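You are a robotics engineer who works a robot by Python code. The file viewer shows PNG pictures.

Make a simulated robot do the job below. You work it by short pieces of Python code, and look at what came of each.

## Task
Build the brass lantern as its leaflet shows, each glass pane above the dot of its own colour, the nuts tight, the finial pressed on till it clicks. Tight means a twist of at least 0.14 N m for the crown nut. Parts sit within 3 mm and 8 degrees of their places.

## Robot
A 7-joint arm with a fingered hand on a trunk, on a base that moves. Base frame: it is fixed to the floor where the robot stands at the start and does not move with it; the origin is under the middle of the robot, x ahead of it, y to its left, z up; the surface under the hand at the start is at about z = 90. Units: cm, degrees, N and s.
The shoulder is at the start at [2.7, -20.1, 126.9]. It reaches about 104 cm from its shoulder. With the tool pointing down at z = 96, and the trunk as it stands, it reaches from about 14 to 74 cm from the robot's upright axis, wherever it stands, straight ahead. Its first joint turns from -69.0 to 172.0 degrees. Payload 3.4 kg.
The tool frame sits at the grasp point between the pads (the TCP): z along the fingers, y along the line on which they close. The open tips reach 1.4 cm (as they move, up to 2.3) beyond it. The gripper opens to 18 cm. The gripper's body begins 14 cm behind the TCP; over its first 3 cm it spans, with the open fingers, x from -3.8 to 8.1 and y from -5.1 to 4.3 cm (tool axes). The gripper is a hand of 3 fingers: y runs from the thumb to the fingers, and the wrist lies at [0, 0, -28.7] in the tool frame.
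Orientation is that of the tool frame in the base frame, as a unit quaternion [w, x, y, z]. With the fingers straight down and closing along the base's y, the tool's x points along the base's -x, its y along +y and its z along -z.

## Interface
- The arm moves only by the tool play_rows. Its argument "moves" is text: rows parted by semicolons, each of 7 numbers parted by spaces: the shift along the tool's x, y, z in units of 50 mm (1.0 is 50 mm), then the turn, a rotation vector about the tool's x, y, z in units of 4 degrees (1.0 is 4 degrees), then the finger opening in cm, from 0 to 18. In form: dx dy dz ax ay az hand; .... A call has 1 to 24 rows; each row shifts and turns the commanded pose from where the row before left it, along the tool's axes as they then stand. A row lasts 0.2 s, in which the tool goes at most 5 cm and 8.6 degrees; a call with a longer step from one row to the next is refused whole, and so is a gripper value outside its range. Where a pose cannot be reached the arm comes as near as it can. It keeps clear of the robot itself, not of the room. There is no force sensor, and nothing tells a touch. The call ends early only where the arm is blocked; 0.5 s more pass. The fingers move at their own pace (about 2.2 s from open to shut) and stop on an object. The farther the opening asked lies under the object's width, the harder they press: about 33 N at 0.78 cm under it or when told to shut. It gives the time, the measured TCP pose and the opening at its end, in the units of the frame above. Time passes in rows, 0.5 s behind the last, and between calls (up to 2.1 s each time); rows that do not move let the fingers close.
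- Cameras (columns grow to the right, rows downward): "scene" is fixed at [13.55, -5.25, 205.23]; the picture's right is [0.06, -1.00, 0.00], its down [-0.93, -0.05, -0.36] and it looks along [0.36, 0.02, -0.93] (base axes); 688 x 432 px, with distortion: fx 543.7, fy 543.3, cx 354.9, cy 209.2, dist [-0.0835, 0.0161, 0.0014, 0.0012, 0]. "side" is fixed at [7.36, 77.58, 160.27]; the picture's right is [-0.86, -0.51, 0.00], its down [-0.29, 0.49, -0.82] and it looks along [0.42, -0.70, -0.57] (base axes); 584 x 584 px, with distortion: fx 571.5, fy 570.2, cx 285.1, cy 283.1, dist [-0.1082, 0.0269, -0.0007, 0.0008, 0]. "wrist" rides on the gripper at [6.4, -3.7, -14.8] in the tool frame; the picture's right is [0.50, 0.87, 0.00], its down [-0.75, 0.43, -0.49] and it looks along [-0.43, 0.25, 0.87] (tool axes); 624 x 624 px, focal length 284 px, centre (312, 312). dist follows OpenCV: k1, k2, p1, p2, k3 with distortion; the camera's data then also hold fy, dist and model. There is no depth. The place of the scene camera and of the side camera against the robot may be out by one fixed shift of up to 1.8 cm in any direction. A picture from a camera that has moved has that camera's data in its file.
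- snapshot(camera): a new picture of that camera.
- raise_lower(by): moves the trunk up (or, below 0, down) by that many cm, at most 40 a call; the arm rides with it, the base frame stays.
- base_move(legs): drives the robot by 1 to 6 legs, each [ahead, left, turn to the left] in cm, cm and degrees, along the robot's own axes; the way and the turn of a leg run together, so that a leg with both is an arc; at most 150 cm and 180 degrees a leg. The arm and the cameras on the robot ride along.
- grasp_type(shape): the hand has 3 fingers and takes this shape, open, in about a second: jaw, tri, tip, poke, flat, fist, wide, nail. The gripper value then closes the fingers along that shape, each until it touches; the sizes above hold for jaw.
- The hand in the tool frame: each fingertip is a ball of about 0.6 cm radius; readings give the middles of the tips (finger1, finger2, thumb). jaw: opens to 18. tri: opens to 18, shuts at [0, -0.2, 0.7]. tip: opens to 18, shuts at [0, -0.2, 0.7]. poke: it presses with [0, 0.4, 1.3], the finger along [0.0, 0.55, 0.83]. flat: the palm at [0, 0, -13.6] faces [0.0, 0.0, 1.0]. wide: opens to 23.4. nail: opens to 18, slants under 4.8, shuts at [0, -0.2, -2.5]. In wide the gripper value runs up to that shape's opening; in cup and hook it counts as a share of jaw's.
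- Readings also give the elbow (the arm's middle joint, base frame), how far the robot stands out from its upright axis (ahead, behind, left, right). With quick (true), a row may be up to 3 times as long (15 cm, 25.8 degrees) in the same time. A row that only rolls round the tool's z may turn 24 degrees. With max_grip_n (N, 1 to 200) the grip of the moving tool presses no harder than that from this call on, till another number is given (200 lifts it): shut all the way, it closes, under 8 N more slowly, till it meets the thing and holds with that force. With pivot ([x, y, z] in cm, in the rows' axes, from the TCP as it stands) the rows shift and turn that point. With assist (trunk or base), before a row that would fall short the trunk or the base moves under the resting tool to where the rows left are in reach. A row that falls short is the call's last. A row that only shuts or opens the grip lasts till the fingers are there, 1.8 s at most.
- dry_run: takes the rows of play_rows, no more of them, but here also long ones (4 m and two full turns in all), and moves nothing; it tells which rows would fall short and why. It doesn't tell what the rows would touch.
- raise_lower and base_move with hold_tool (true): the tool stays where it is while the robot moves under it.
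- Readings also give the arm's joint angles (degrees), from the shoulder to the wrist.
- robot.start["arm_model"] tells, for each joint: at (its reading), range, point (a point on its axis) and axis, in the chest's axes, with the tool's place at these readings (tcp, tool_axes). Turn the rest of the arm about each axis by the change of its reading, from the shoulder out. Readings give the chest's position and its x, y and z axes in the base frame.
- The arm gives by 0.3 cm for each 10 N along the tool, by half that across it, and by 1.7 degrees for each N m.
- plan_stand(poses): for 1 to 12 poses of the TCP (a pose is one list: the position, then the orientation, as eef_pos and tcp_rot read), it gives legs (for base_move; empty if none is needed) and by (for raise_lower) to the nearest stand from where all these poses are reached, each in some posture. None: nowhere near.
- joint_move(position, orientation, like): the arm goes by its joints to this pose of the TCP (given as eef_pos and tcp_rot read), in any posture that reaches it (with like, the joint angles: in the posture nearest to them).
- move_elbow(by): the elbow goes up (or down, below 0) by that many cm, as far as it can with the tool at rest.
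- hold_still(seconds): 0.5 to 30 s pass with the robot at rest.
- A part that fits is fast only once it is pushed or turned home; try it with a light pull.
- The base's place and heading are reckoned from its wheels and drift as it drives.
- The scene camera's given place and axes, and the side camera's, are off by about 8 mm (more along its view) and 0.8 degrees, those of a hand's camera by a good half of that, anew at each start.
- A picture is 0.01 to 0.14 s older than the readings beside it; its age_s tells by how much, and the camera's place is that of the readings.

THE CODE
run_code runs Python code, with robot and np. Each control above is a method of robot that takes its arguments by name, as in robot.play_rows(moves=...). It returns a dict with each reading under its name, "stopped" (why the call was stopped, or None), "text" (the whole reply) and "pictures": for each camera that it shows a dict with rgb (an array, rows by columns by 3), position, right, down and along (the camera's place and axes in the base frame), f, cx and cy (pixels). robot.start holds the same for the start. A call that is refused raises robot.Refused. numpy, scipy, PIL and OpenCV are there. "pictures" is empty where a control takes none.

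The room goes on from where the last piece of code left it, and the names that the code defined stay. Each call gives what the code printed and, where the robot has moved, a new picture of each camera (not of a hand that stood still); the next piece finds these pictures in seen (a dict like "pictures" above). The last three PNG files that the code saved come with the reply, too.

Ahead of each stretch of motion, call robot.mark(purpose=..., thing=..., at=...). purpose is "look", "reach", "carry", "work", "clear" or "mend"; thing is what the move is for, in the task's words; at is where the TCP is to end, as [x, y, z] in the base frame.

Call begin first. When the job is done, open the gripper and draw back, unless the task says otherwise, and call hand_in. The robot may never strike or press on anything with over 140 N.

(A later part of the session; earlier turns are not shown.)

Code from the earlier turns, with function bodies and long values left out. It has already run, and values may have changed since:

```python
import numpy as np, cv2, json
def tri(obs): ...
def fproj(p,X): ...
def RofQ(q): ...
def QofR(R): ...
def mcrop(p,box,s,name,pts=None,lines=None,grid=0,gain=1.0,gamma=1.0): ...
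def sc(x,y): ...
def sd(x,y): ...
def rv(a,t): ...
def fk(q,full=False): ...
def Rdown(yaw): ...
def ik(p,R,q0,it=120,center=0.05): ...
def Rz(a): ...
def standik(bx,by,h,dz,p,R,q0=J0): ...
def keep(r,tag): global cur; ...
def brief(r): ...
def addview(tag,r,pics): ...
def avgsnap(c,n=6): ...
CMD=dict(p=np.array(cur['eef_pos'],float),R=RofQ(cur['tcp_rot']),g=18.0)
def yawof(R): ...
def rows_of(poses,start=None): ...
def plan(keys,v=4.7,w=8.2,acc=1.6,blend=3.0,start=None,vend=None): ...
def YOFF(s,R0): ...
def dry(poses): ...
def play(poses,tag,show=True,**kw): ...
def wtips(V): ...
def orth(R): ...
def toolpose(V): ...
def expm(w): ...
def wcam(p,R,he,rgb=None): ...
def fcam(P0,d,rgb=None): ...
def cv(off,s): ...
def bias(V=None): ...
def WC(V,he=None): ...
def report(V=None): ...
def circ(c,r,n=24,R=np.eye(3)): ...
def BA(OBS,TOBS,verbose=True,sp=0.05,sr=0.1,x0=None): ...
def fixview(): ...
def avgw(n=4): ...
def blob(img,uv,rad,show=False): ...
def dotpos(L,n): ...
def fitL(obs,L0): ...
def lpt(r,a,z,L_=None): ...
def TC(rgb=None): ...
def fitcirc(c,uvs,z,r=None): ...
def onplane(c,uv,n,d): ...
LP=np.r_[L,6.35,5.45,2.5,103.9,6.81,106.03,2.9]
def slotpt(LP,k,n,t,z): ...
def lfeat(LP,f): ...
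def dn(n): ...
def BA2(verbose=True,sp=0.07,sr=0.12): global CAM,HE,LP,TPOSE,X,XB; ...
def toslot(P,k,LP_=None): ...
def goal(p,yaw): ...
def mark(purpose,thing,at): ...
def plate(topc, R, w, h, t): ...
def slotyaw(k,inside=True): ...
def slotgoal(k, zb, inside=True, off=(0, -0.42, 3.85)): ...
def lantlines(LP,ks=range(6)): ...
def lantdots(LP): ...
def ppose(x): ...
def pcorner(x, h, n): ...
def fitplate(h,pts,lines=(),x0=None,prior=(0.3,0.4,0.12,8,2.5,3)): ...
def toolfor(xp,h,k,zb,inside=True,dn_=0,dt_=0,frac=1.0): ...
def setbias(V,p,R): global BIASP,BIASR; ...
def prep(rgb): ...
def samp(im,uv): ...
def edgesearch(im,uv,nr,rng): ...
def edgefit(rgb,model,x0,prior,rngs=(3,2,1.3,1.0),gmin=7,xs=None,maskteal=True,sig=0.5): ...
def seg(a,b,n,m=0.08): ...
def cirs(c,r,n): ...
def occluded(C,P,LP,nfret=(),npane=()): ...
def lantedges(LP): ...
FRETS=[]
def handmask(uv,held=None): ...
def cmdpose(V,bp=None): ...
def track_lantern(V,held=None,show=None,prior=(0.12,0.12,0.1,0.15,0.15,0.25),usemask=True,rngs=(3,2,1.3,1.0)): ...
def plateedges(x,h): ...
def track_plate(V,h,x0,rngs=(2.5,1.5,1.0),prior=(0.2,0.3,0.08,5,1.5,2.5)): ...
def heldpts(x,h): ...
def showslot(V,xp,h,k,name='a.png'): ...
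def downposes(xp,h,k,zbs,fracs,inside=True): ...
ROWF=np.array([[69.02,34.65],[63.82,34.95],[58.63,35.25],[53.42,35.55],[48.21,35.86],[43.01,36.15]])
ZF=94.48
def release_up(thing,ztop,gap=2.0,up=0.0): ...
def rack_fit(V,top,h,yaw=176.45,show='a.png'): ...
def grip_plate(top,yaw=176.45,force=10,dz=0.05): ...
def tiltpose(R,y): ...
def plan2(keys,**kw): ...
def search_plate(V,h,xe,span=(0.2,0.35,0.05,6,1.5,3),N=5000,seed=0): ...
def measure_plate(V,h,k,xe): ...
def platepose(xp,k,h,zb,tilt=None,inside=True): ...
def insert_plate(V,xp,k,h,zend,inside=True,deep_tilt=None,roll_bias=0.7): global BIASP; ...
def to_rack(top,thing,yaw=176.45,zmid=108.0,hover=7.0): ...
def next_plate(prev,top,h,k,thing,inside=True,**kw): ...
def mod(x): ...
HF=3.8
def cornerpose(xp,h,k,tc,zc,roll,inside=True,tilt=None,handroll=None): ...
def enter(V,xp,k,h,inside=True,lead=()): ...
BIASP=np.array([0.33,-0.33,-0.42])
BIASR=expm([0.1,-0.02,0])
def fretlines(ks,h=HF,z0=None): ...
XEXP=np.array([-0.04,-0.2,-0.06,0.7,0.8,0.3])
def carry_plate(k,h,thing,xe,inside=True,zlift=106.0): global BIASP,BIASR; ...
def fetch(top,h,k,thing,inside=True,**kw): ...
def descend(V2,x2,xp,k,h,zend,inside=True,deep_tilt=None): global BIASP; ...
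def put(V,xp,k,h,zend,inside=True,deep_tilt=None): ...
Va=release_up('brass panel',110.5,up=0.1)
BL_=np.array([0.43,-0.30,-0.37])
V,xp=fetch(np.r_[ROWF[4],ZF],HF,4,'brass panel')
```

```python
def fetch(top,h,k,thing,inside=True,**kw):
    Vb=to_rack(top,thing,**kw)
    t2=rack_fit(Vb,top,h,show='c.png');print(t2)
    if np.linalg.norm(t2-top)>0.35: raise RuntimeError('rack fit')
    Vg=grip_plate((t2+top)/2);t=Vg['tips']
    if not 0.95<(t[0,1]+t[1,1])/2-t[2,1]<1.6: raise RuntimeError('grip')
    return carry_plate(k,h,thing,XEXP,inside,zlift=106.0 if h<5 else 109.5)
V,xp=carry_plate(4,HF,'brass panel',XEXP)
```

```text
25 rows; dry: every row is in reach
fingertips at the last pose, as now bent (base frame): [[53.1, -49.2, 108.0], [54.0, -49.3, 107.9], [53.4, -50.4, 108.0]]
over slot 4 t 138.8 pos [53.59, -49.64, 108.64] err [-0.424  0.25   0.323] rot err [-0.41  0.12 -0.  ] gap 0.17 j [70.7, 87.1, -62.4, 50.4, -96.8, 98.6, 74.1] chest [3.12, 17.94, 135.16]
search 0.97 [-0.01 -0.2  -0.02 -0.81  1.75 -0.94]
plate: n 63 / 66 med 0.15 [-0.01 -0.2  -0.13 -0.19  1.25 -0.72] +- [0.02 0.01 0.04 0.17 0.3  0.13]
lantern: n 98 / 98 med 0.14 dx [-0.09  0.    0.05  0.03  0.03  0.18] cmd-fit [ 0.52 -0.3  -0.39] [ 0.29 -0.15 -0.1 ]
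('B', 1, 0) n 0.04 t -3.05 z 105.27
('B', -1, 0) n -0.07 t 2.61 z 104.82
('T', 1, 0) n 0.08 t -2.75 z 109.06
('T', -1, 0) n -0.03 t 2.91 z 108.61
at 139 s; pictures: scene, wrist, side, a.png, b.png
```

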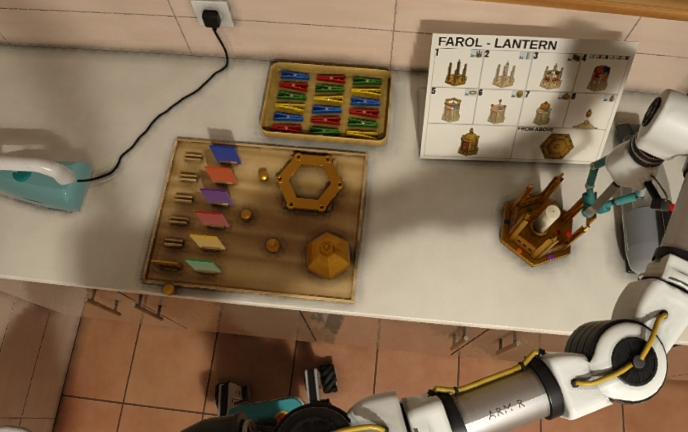

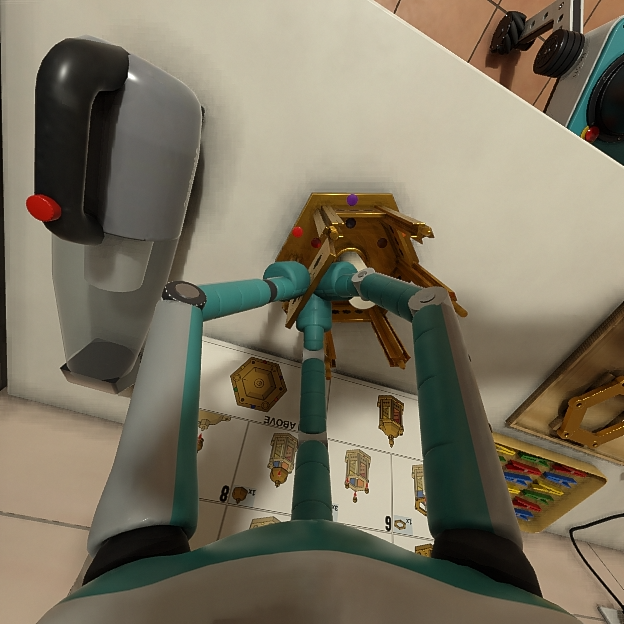

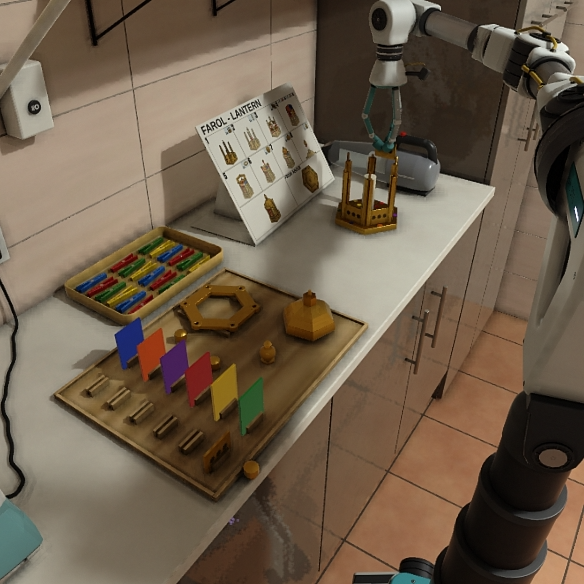

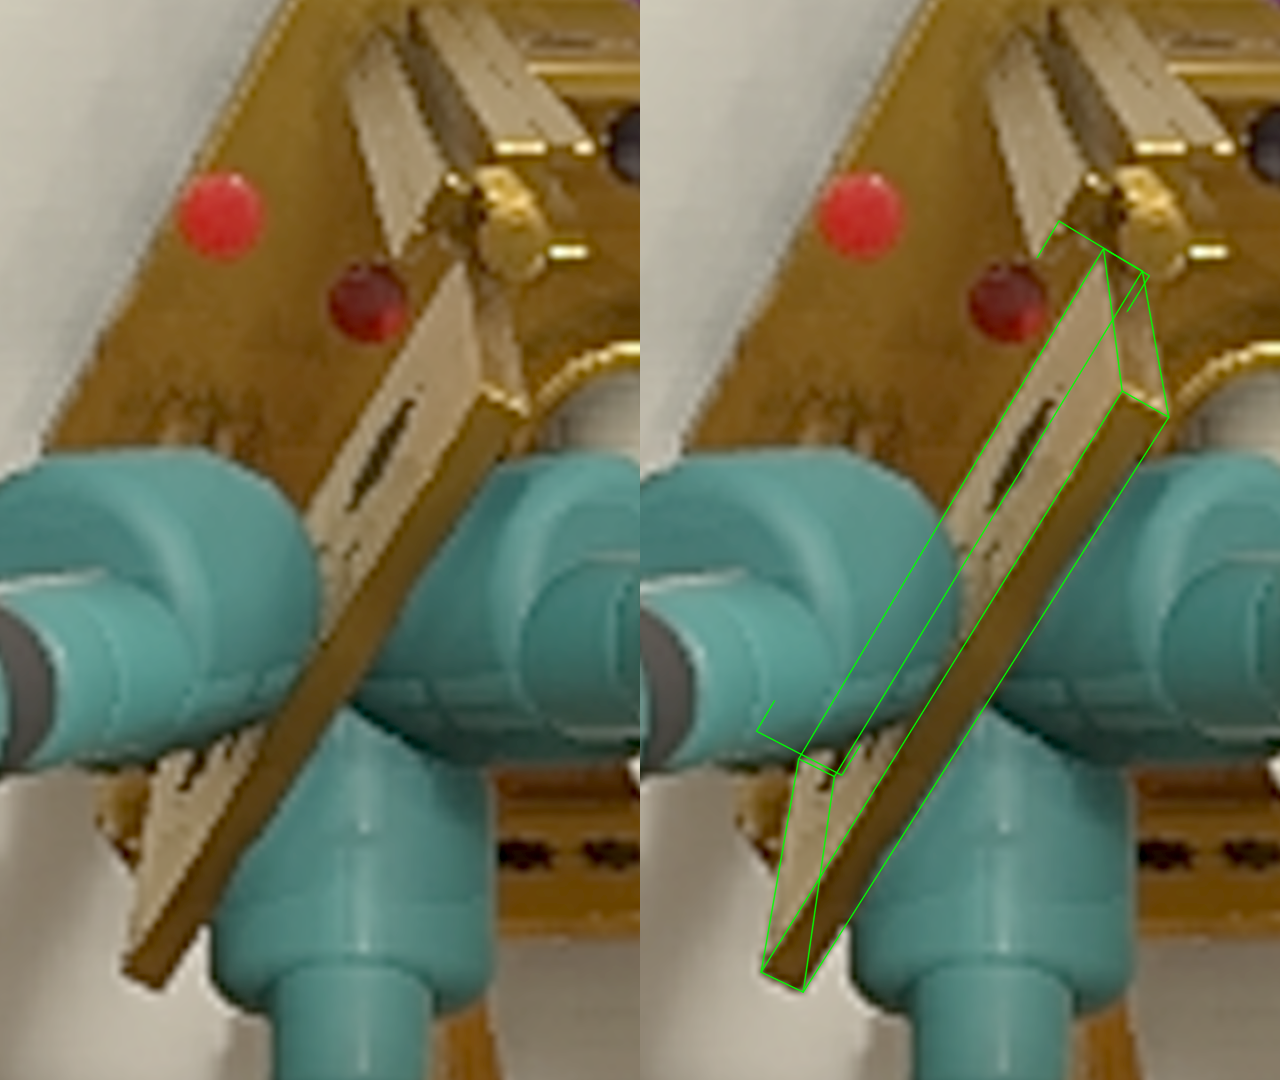

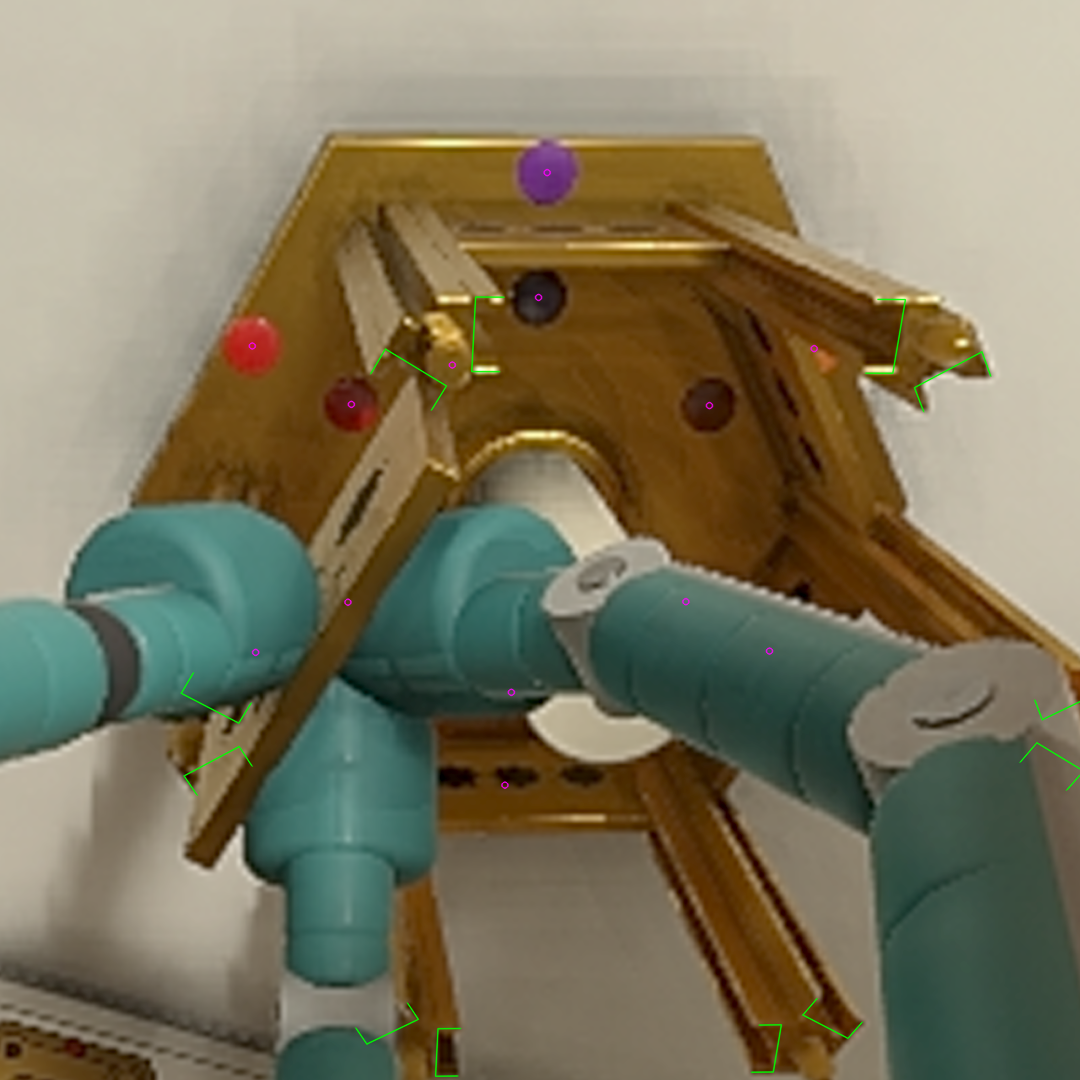

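```python
V,x3=put(V,xp,4,HF,LP[2],deep_tilt=-2.2)
```

```text
enter 4 t 141.6 pos [53.64, -49.63, 105.65] err [-0.311  0.227  0.268] rot err [0.   0.09 0.05] gap 0.17 j [64.6, 91.9, -66.1, 56.9, -88.3, 87.5, 77.6] chest [3.09, 17.94, 135.16]
plate: n 61 / 66 med 0.17 [ 0.05 -0.22 -0.21 -0.08  1.88 -0.89] +- [0.02 0.02 0.07 0.18 0.31 0.14]
lantern: n 85 / 86 med 0.14 dx [-0.11 -0.03  0.05  0.01  0.02  0.14] cmd-fit [ 0.5  -0.3  -0.42] [-0.01 -0.05 -0.22]
entry ok -0.03
('B', 1, 0) n 0.01 t -2.92 z 102.24
('B', -1, 0) n -0.01 t 2.76 z 102.18
('T', 1, 0) n 0.03 t -2.88 z 106.04
('T', -1, 0) n -0.00 t 2.80 z 105.98
down 4 t 144.4 pos [53.69, -49.48, 95.56] err [-0.269  0.348  0.559] rot err [-0.08 -0.45  0.03] gap 0.2 j [55.0, 89.8, -73.5, 56.7, -81.4, 71.7, 78.5] chest [3.11, 18.09, 135.11]
plate: n 46 / 66 med 0.12 [ 0.14 -0.21 -0.21 -0.48  3.14 -1.08] +- [0.03 0.02 0.07 0.23 0.71 0.18]
lantern: n 48 / 48 med 0.18 dx [-0.11 -0.05  0.15  0.03 -0.01  0.21] cmd-fit [ 0.46 -0.3  -0.6 ] [ 0.07  0.45 -0.1 ]
('B', 1, 0) n 0.06 t -3.00 z 92.07
('B', -1, 0) n 0.04 t 2.68 z 91.97
('T', 1, 0) n -0.03 t -2.93 z 95.87
('T', -1, 0) n -0.05 t 2.75 z 95.77
tcp z 95.61 press -0.18
at 144 s; pictures: scene, wrist, side, a.png, b.png
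```

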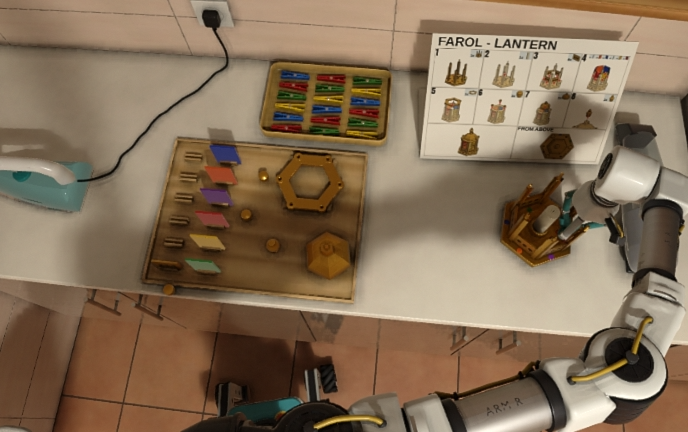

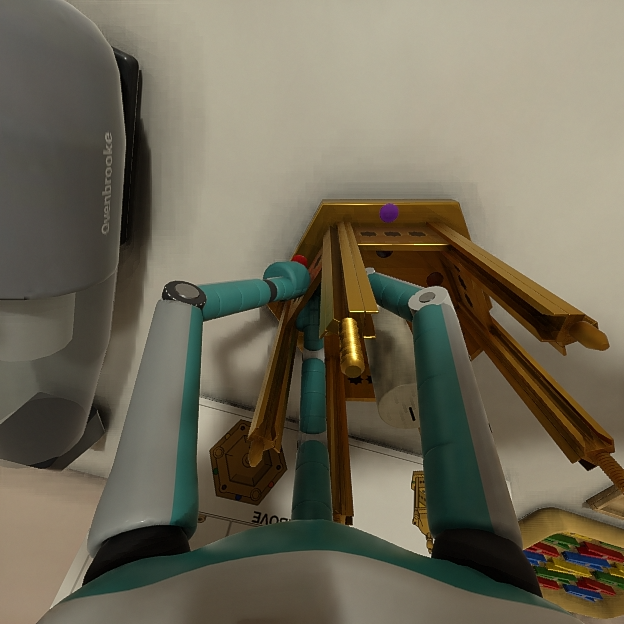

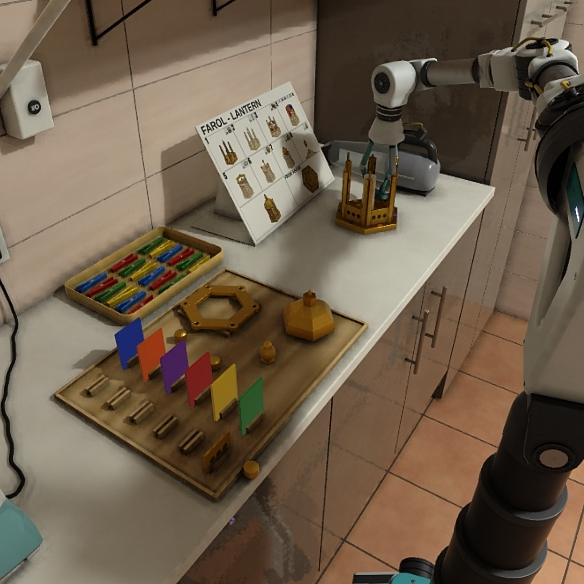

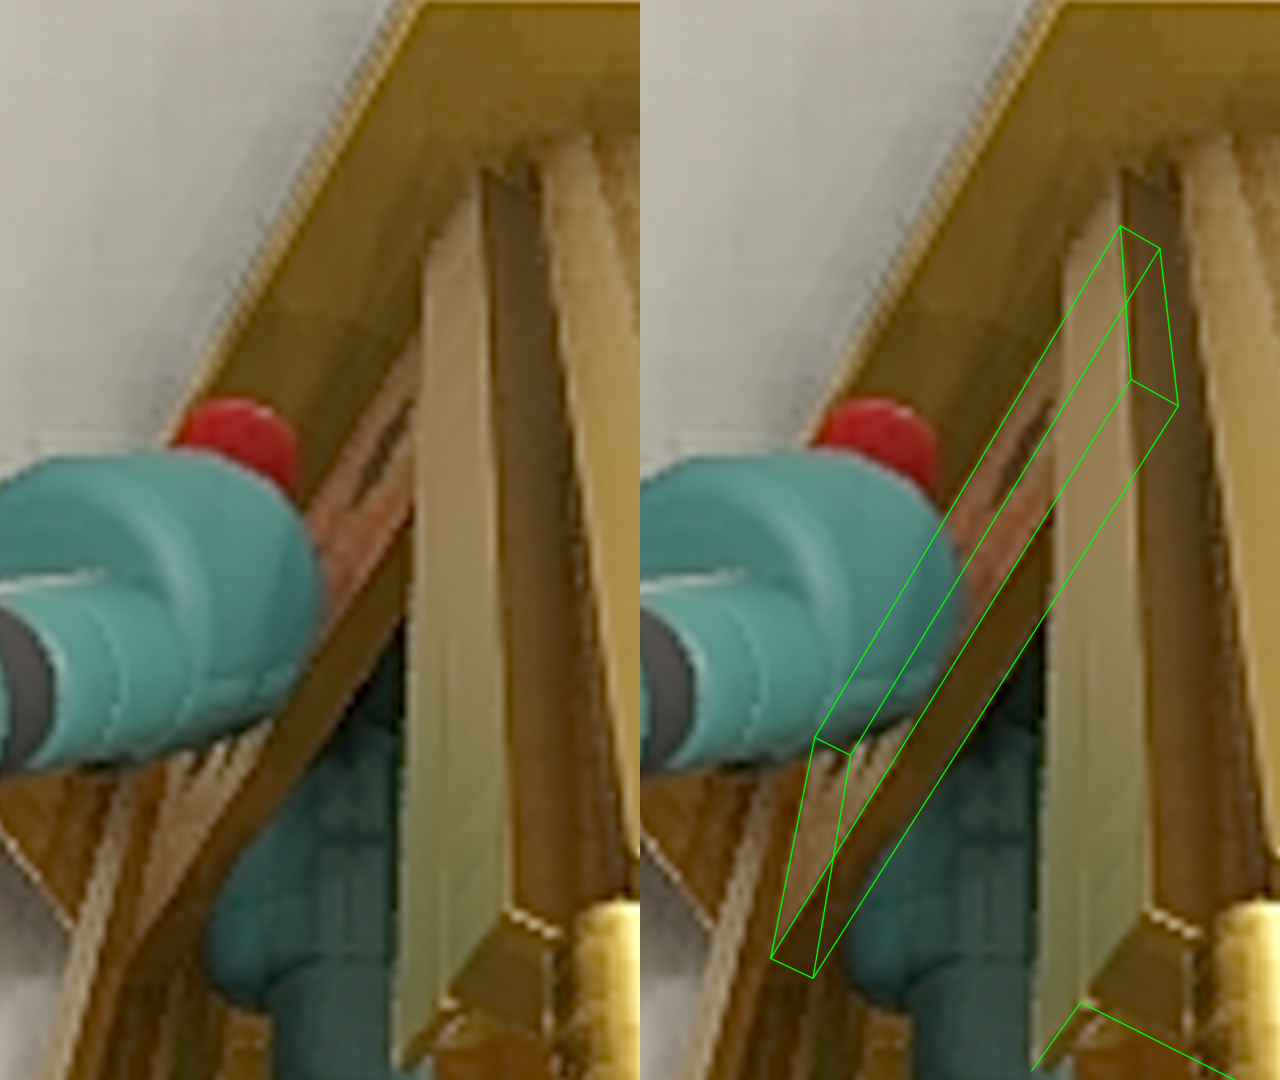

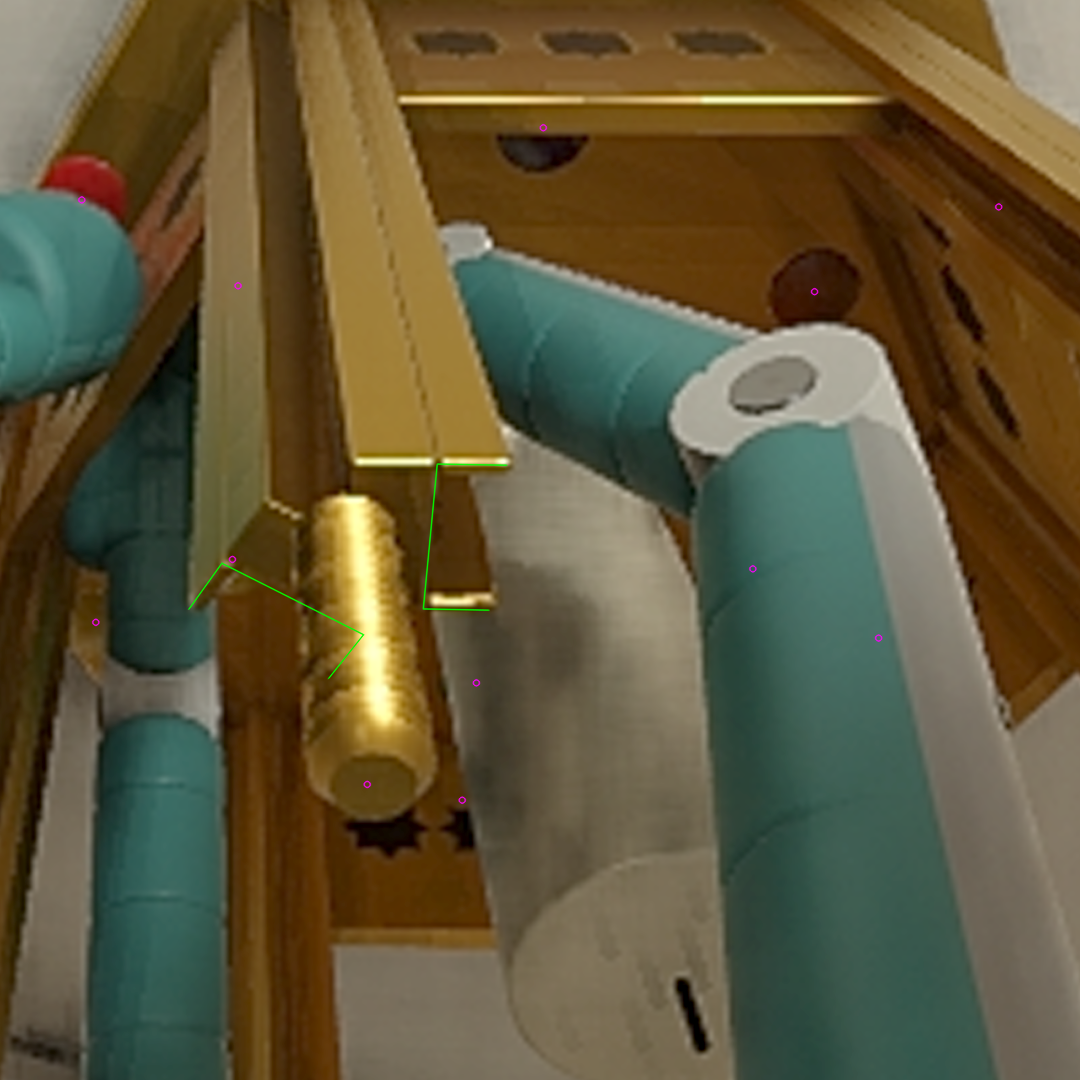

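```python
FRETS.append(4)
Va=release_up('brass panel',110.5,up=0.1);Va['wrist']['rgb']=avgw(2);track_lantern(Va)
BL_=np.array([0.47,-0.28,-0.38]);BT=np.array([0.30,-0.24,-0.2])
V,xp=fetch(np.r_[ROWF[5],ZF],HF,5,'brass panel')
```

```text
clear brass panel t 147.5 pos [53.61, -49.44, 110.36] err [-0.349  0.388  0.23 ] rot err [ 0.03 -0.46  0.03] gap 1.93 j [64.9, 92.3, -58.0, 59.2, -94.3, 93.7, 79.5] chest [3.16, 18.04, 135.1]
lantern: n 98 / 113 med 0.19 dx [-0.07  0.03 -0.    0.03  0.01  0.18] cmd-fit [ 0.43 -0.37 -0.3 ] [-0.06  0.33 -0.12]
21 rows; dry: every row is in reach
fingertips at the last pose, as now bent (base frame): [[41.9, 34.8, 100.7], [42.0, 37.7, 100.7], [44.4, 36.1, 100.6]]
pre brass panel t 152.7 pos [42.64, 36.37, 101.44] err [-0.311  0.438  0.16 ] rot err [0.08 0.08 0.16] gap 3.15 j [78.6, 13.9, -82.7, 95.1, -101.1, 95.3, 94.8] chest [3.3, 18.68, 134.95]
rack: n 39 med 0.07 shift (tool) [ 0.16 -0.06  0.   -0.    0.    0.12]
[43.061 35.989 94.479]
grip t 155.9 pos [42.79, 35.91, 94.42] err [-0.186  0.058  0.09 ] rot err [0.08 0.08 0.16] gap 0.73 j [73.5, 14.3, -86.5, 93.1, -106.5, 90.1, 93.2] chest [3.31, 18.66, 134.95]
tips [[0.41, 0.33, 0.55], [-0.58, 0.29, 0.59], [0.03, -0.86, 0.57]]
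25 rows; dry: every row is in reach
fingertips at the last pose, as now bent (base frame): [[58.5, -47.6, 108.0], [59.2, -46.9, 108.0], [59.7, -48.1, 108.0]]
over slot 5 t 163.5 pos [59.13, -47.46, 108.52] err [-0.209  0.324  0.213] rot err [-0.18  0.18  0.05] gap 0.6 j [76.9, 79.2, -64.6, 45.7, -103.8, 98.4, 16.2] chest [3.1, 17.89, 135.25]
search 0.94 [-0.11 -0.32 -0.05 -0.58  2.26 -1.24]
plate: n 62 / 66 med 0.15 [-0.12 -0.3  -0.11  0.36  0.72 -0.95] +- [0.02 0.01 0.05 0.17 0.4  0.15]
lantern: n 90 / 93 med 0.13 dx [ 0.03 -0.1  -0.03 -0.05 -0.03  0.11] cmd-fit [ 0.29 -0.2  -0.31] [ 0.13 -0.11 -0.03]
('B', 1, 0) n 0.33 t -2.76 z 105.13
('B', -1, 0) n 0.21 t 2.90 z 104.73
('T', 1, 0) n 0.36 t -2.49 z 108.92
('T', -1, 0) n 0.23 t 3.17 z 108.52
at 163 s; pictures: scene, wrist, side, c.png, a.png, b.png
```

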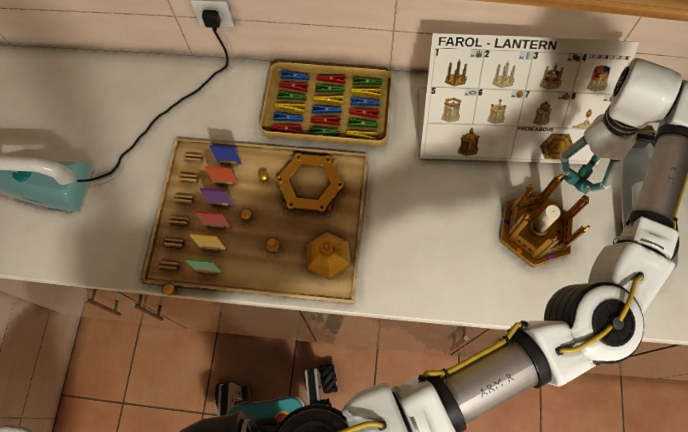

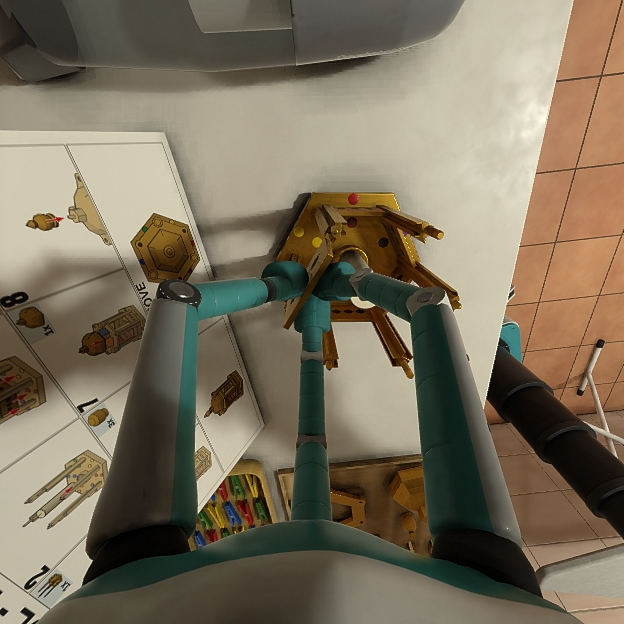

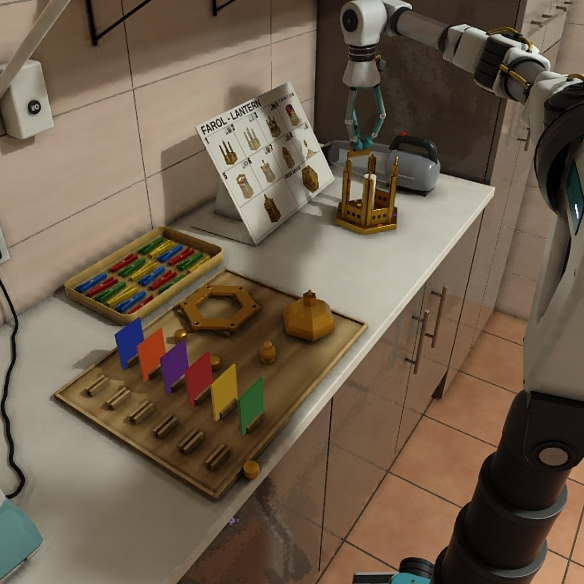

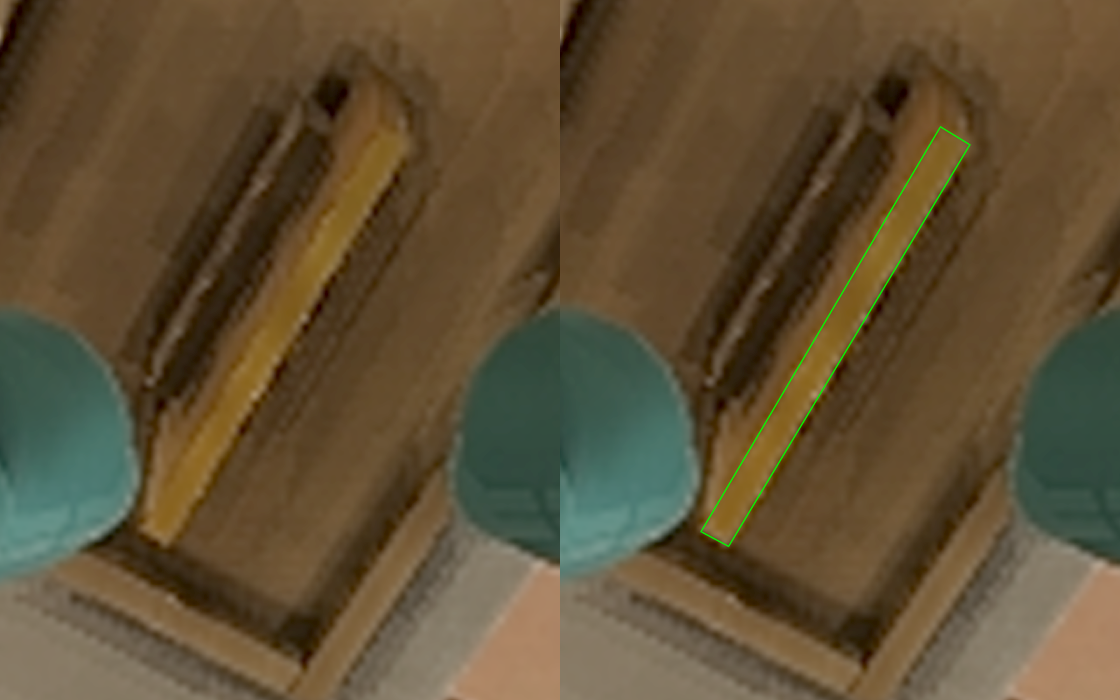

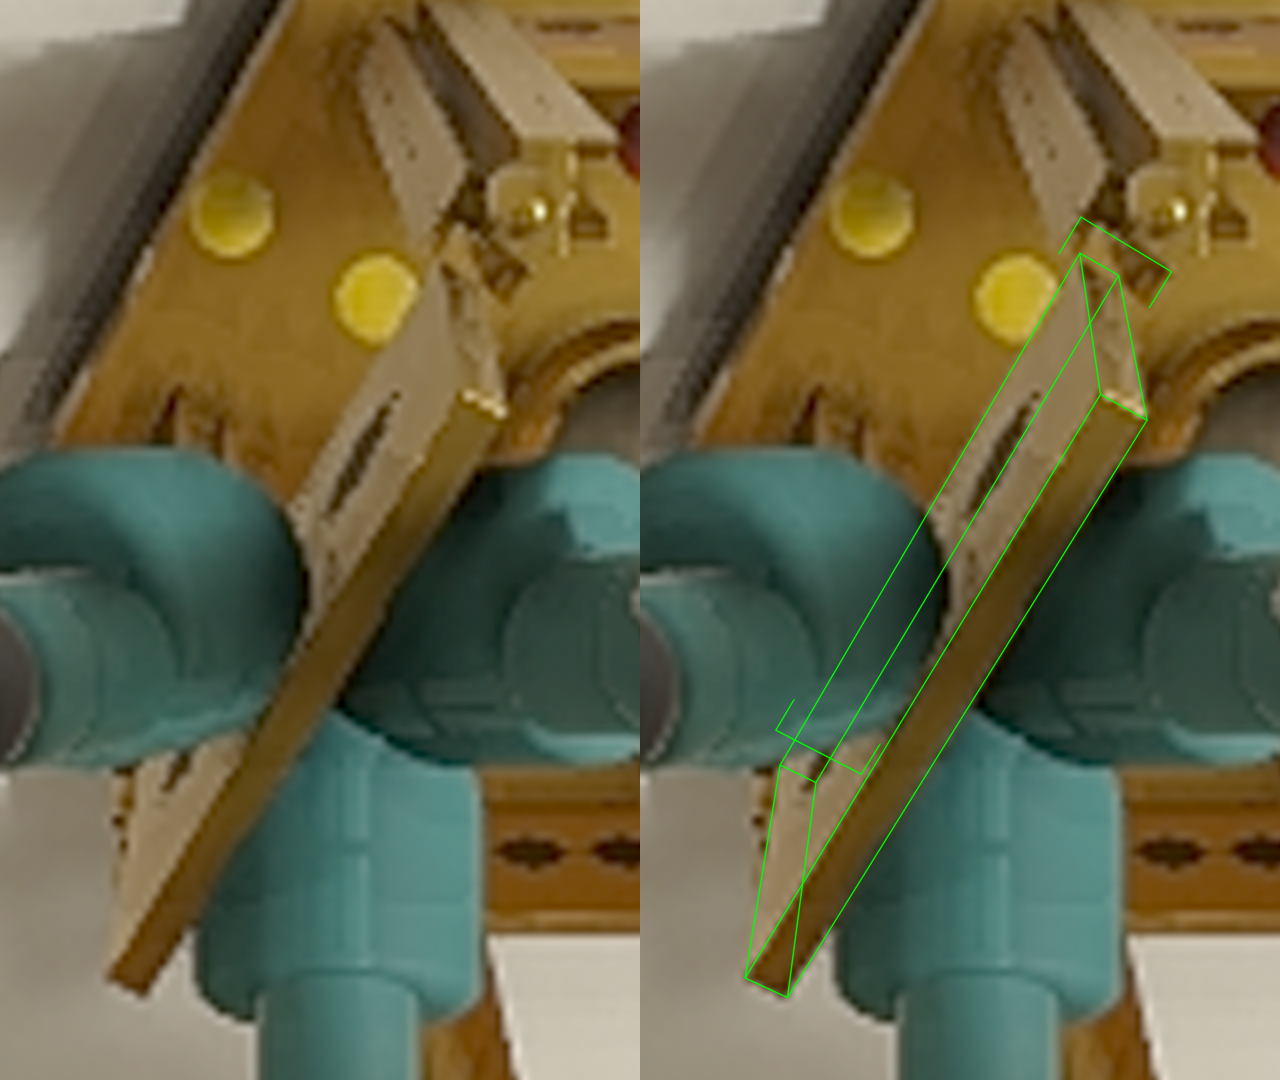

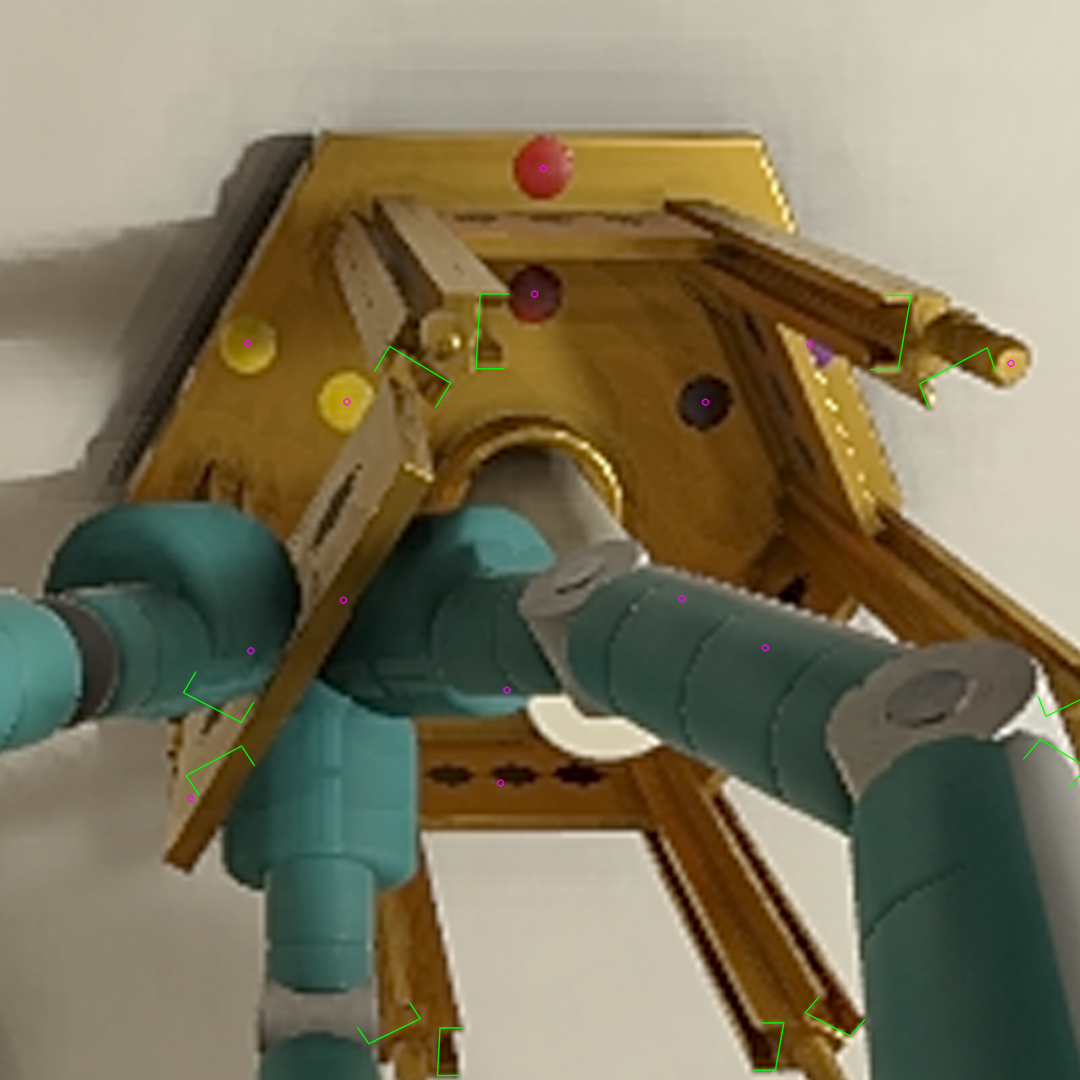

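```python
V,x3=put(V,xp,5,HF,LP[2],deep_tilt=-2.0)
```

```text
enter 5 t 166.4 pos [58.63, -47.57, 105.71] err [-0.277  0.273  0.233] rot err [ 0.15 -0.1  -0.08] gap 0.6 j [70.1, 82.4, -64.7, 47.3, -94.7, 91.9, 16.9] chest [3.09, 17.86, 135.25]
plate: n 59 / 66 med 0.32 [-0.06 -0.29 -0.16  0.55 -0.61 -0.81] +- [0.02 0.01 0.05 0.31 0.36 0.19]
lantern: n 82 / 85 med 0.14 dx [ 0.01  0.04  0.04  0.01 -0.    0.08] cmd-fit [ 0.43 -0.23 -0.36] [-0.2   0.12  0.02]
ENTRY DOUBT -0.05
('B', 1, 0) n -0.14 t -2.85 z 102.12
('B', -1, 0) n -0.12 t 2.83 z 102.29
('T', 1, 0) n -0.15 t -2.97 z 105.92
('T', -1, 0) n -0.13 t 2.71 z 106.09
at 166 s; pictures: scene, wrist, side, a.png, b.png
```

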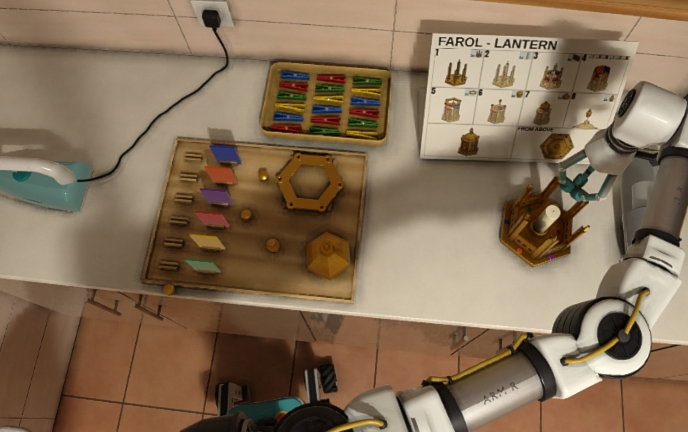

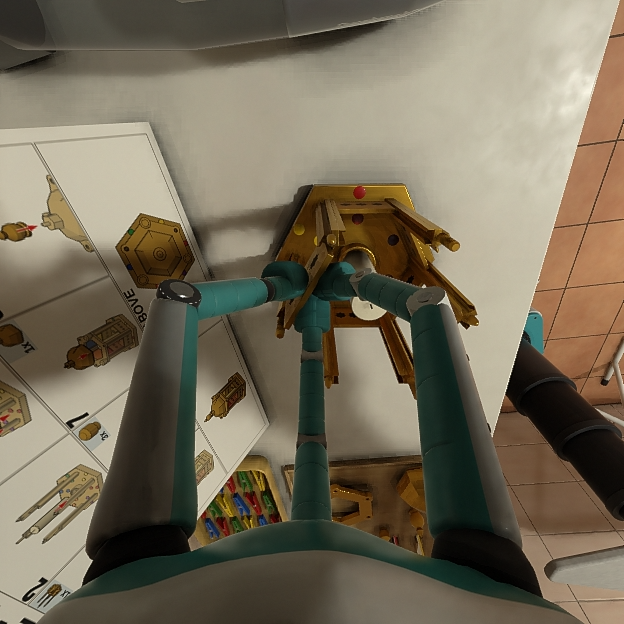

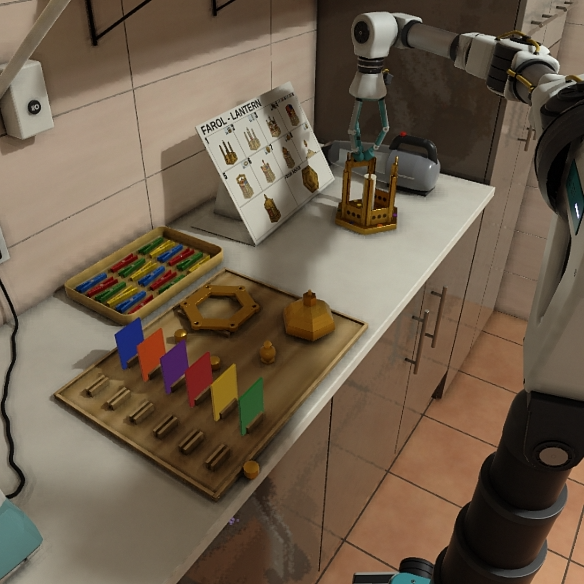

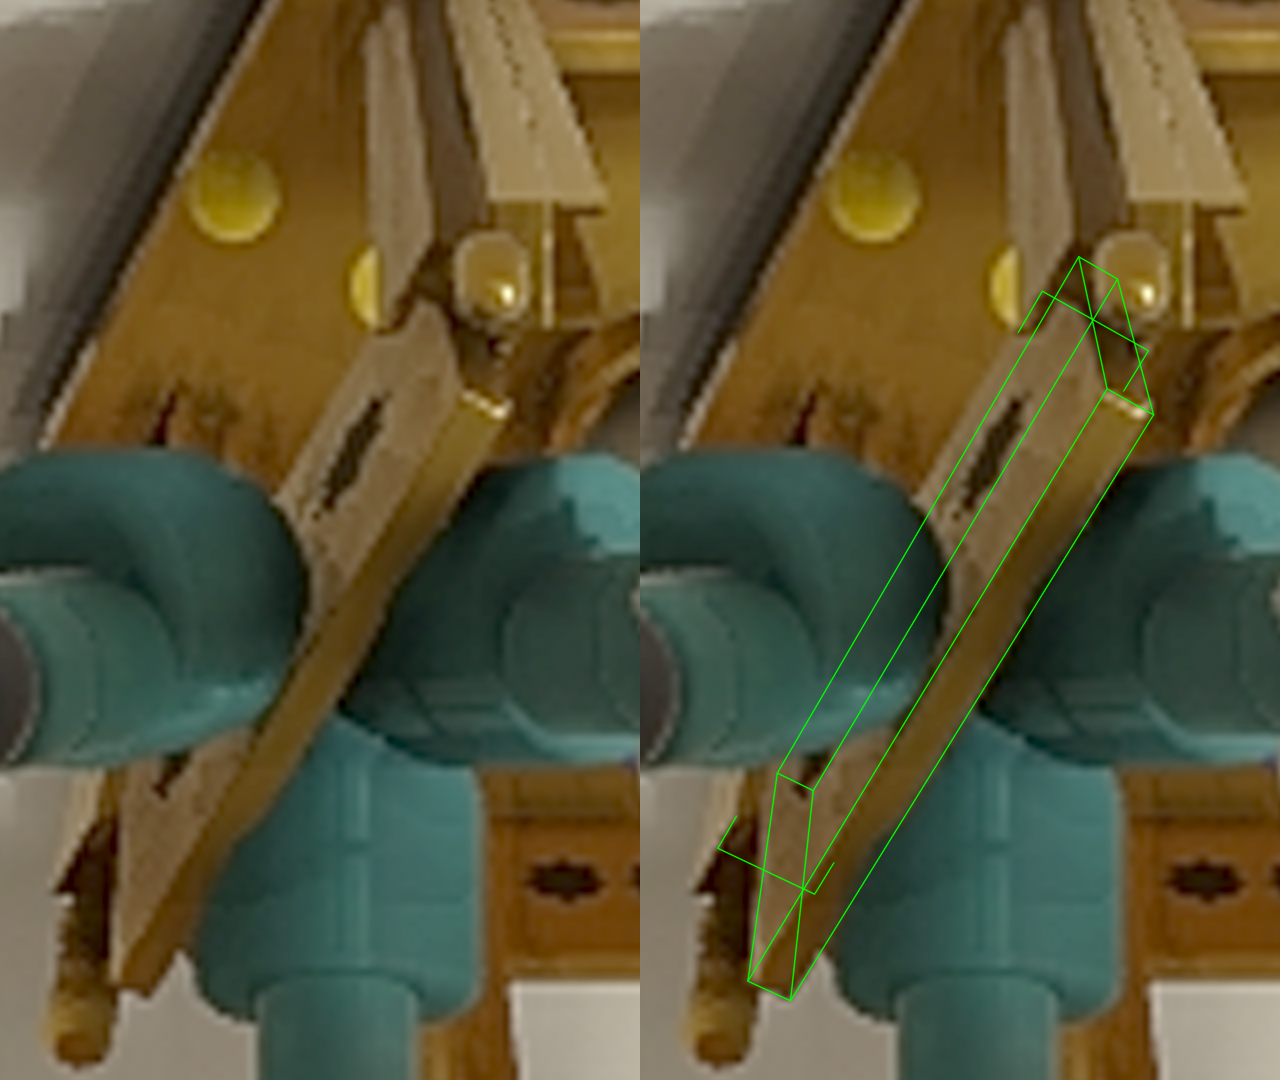

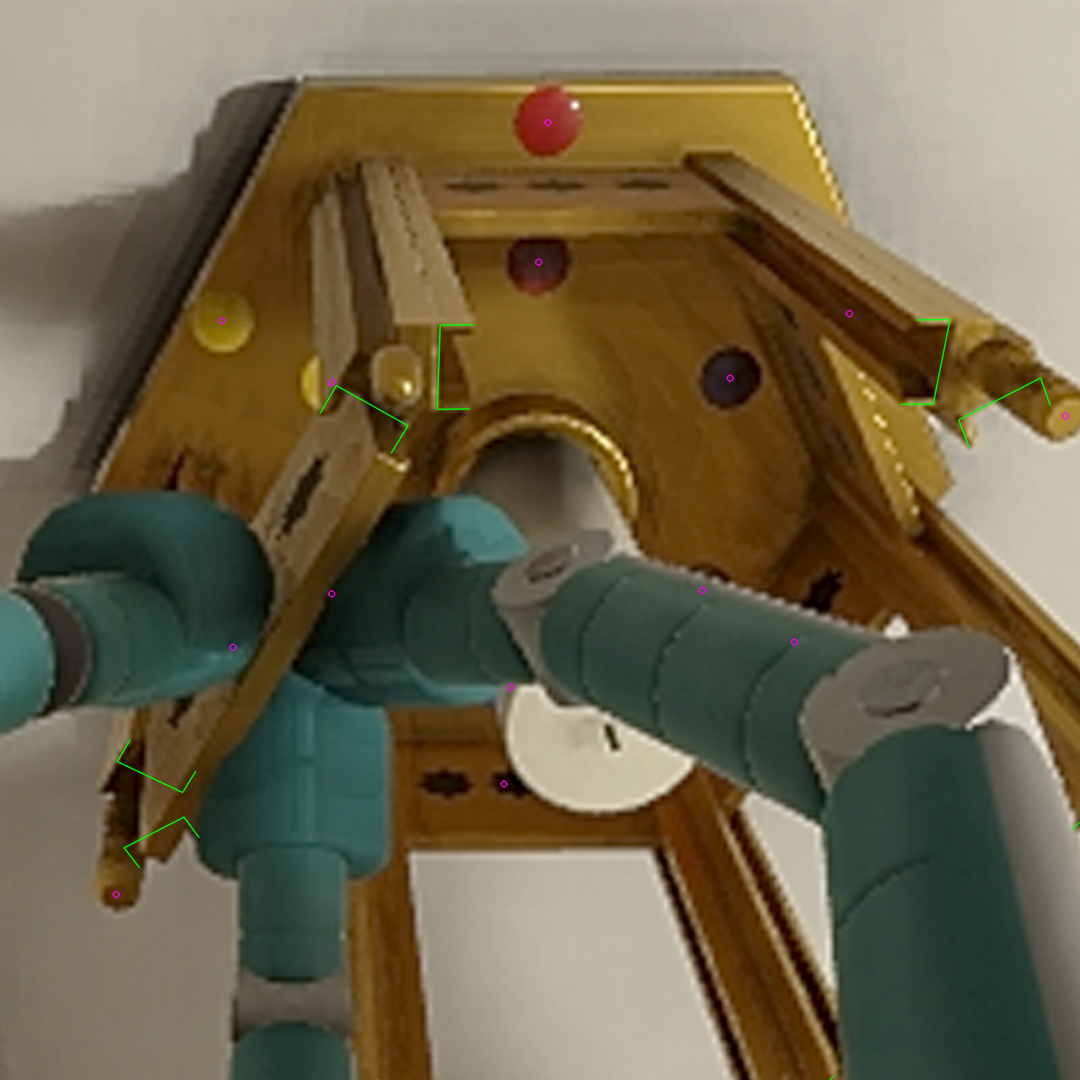

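```python
setbias(V,*V['fit'])
x2=np.array([-0.09,-0.29,-0.14,1.5,0.4,-0.85])
V,x3=descend(V,x2,x2,5,HF,LP[2],deep_tilt=-2.0)
```

```text
down 5 t 169.3 pos [58.72, -47.45, 95.46] err [-0.311  0.395  0.412] rot err [-0.11 -0.19 -0.12] gap 0.61 j [57.0, 81.6, -68.3, 48.2, -86.6, 76.1, 18.1] chest [3.23, 18.03, 135.3]
plate: n 46 / 66 med 0.18 [-0.11 -0.33 -0.17 -0.93  1.42 -0.82] +- [0.04 0.02 0.07 0.27 0.8  0.18]
lantern: n 44 / 44 med 0.15 dx [-0.06 -0.04  0.12 -0.03  0.01  0.16] cmd-fit [ 0.47 -0.28 -0.56] [-0.05  0.12 -0.01]
('B', 1, 0) n -0.00 t -2.90 z 92.05
('B', -1, 0) n -0.00 t 2.78 z 91.94
('T', 1, 0) n -0.08 t -2.82 z 95.85
('T', -1, 0) n -0.08 t 2.85 z 95.74
tcp z 95.61 press -0.16
at 169 s; pictures: scene, wrist, side, a.png, b.png
```

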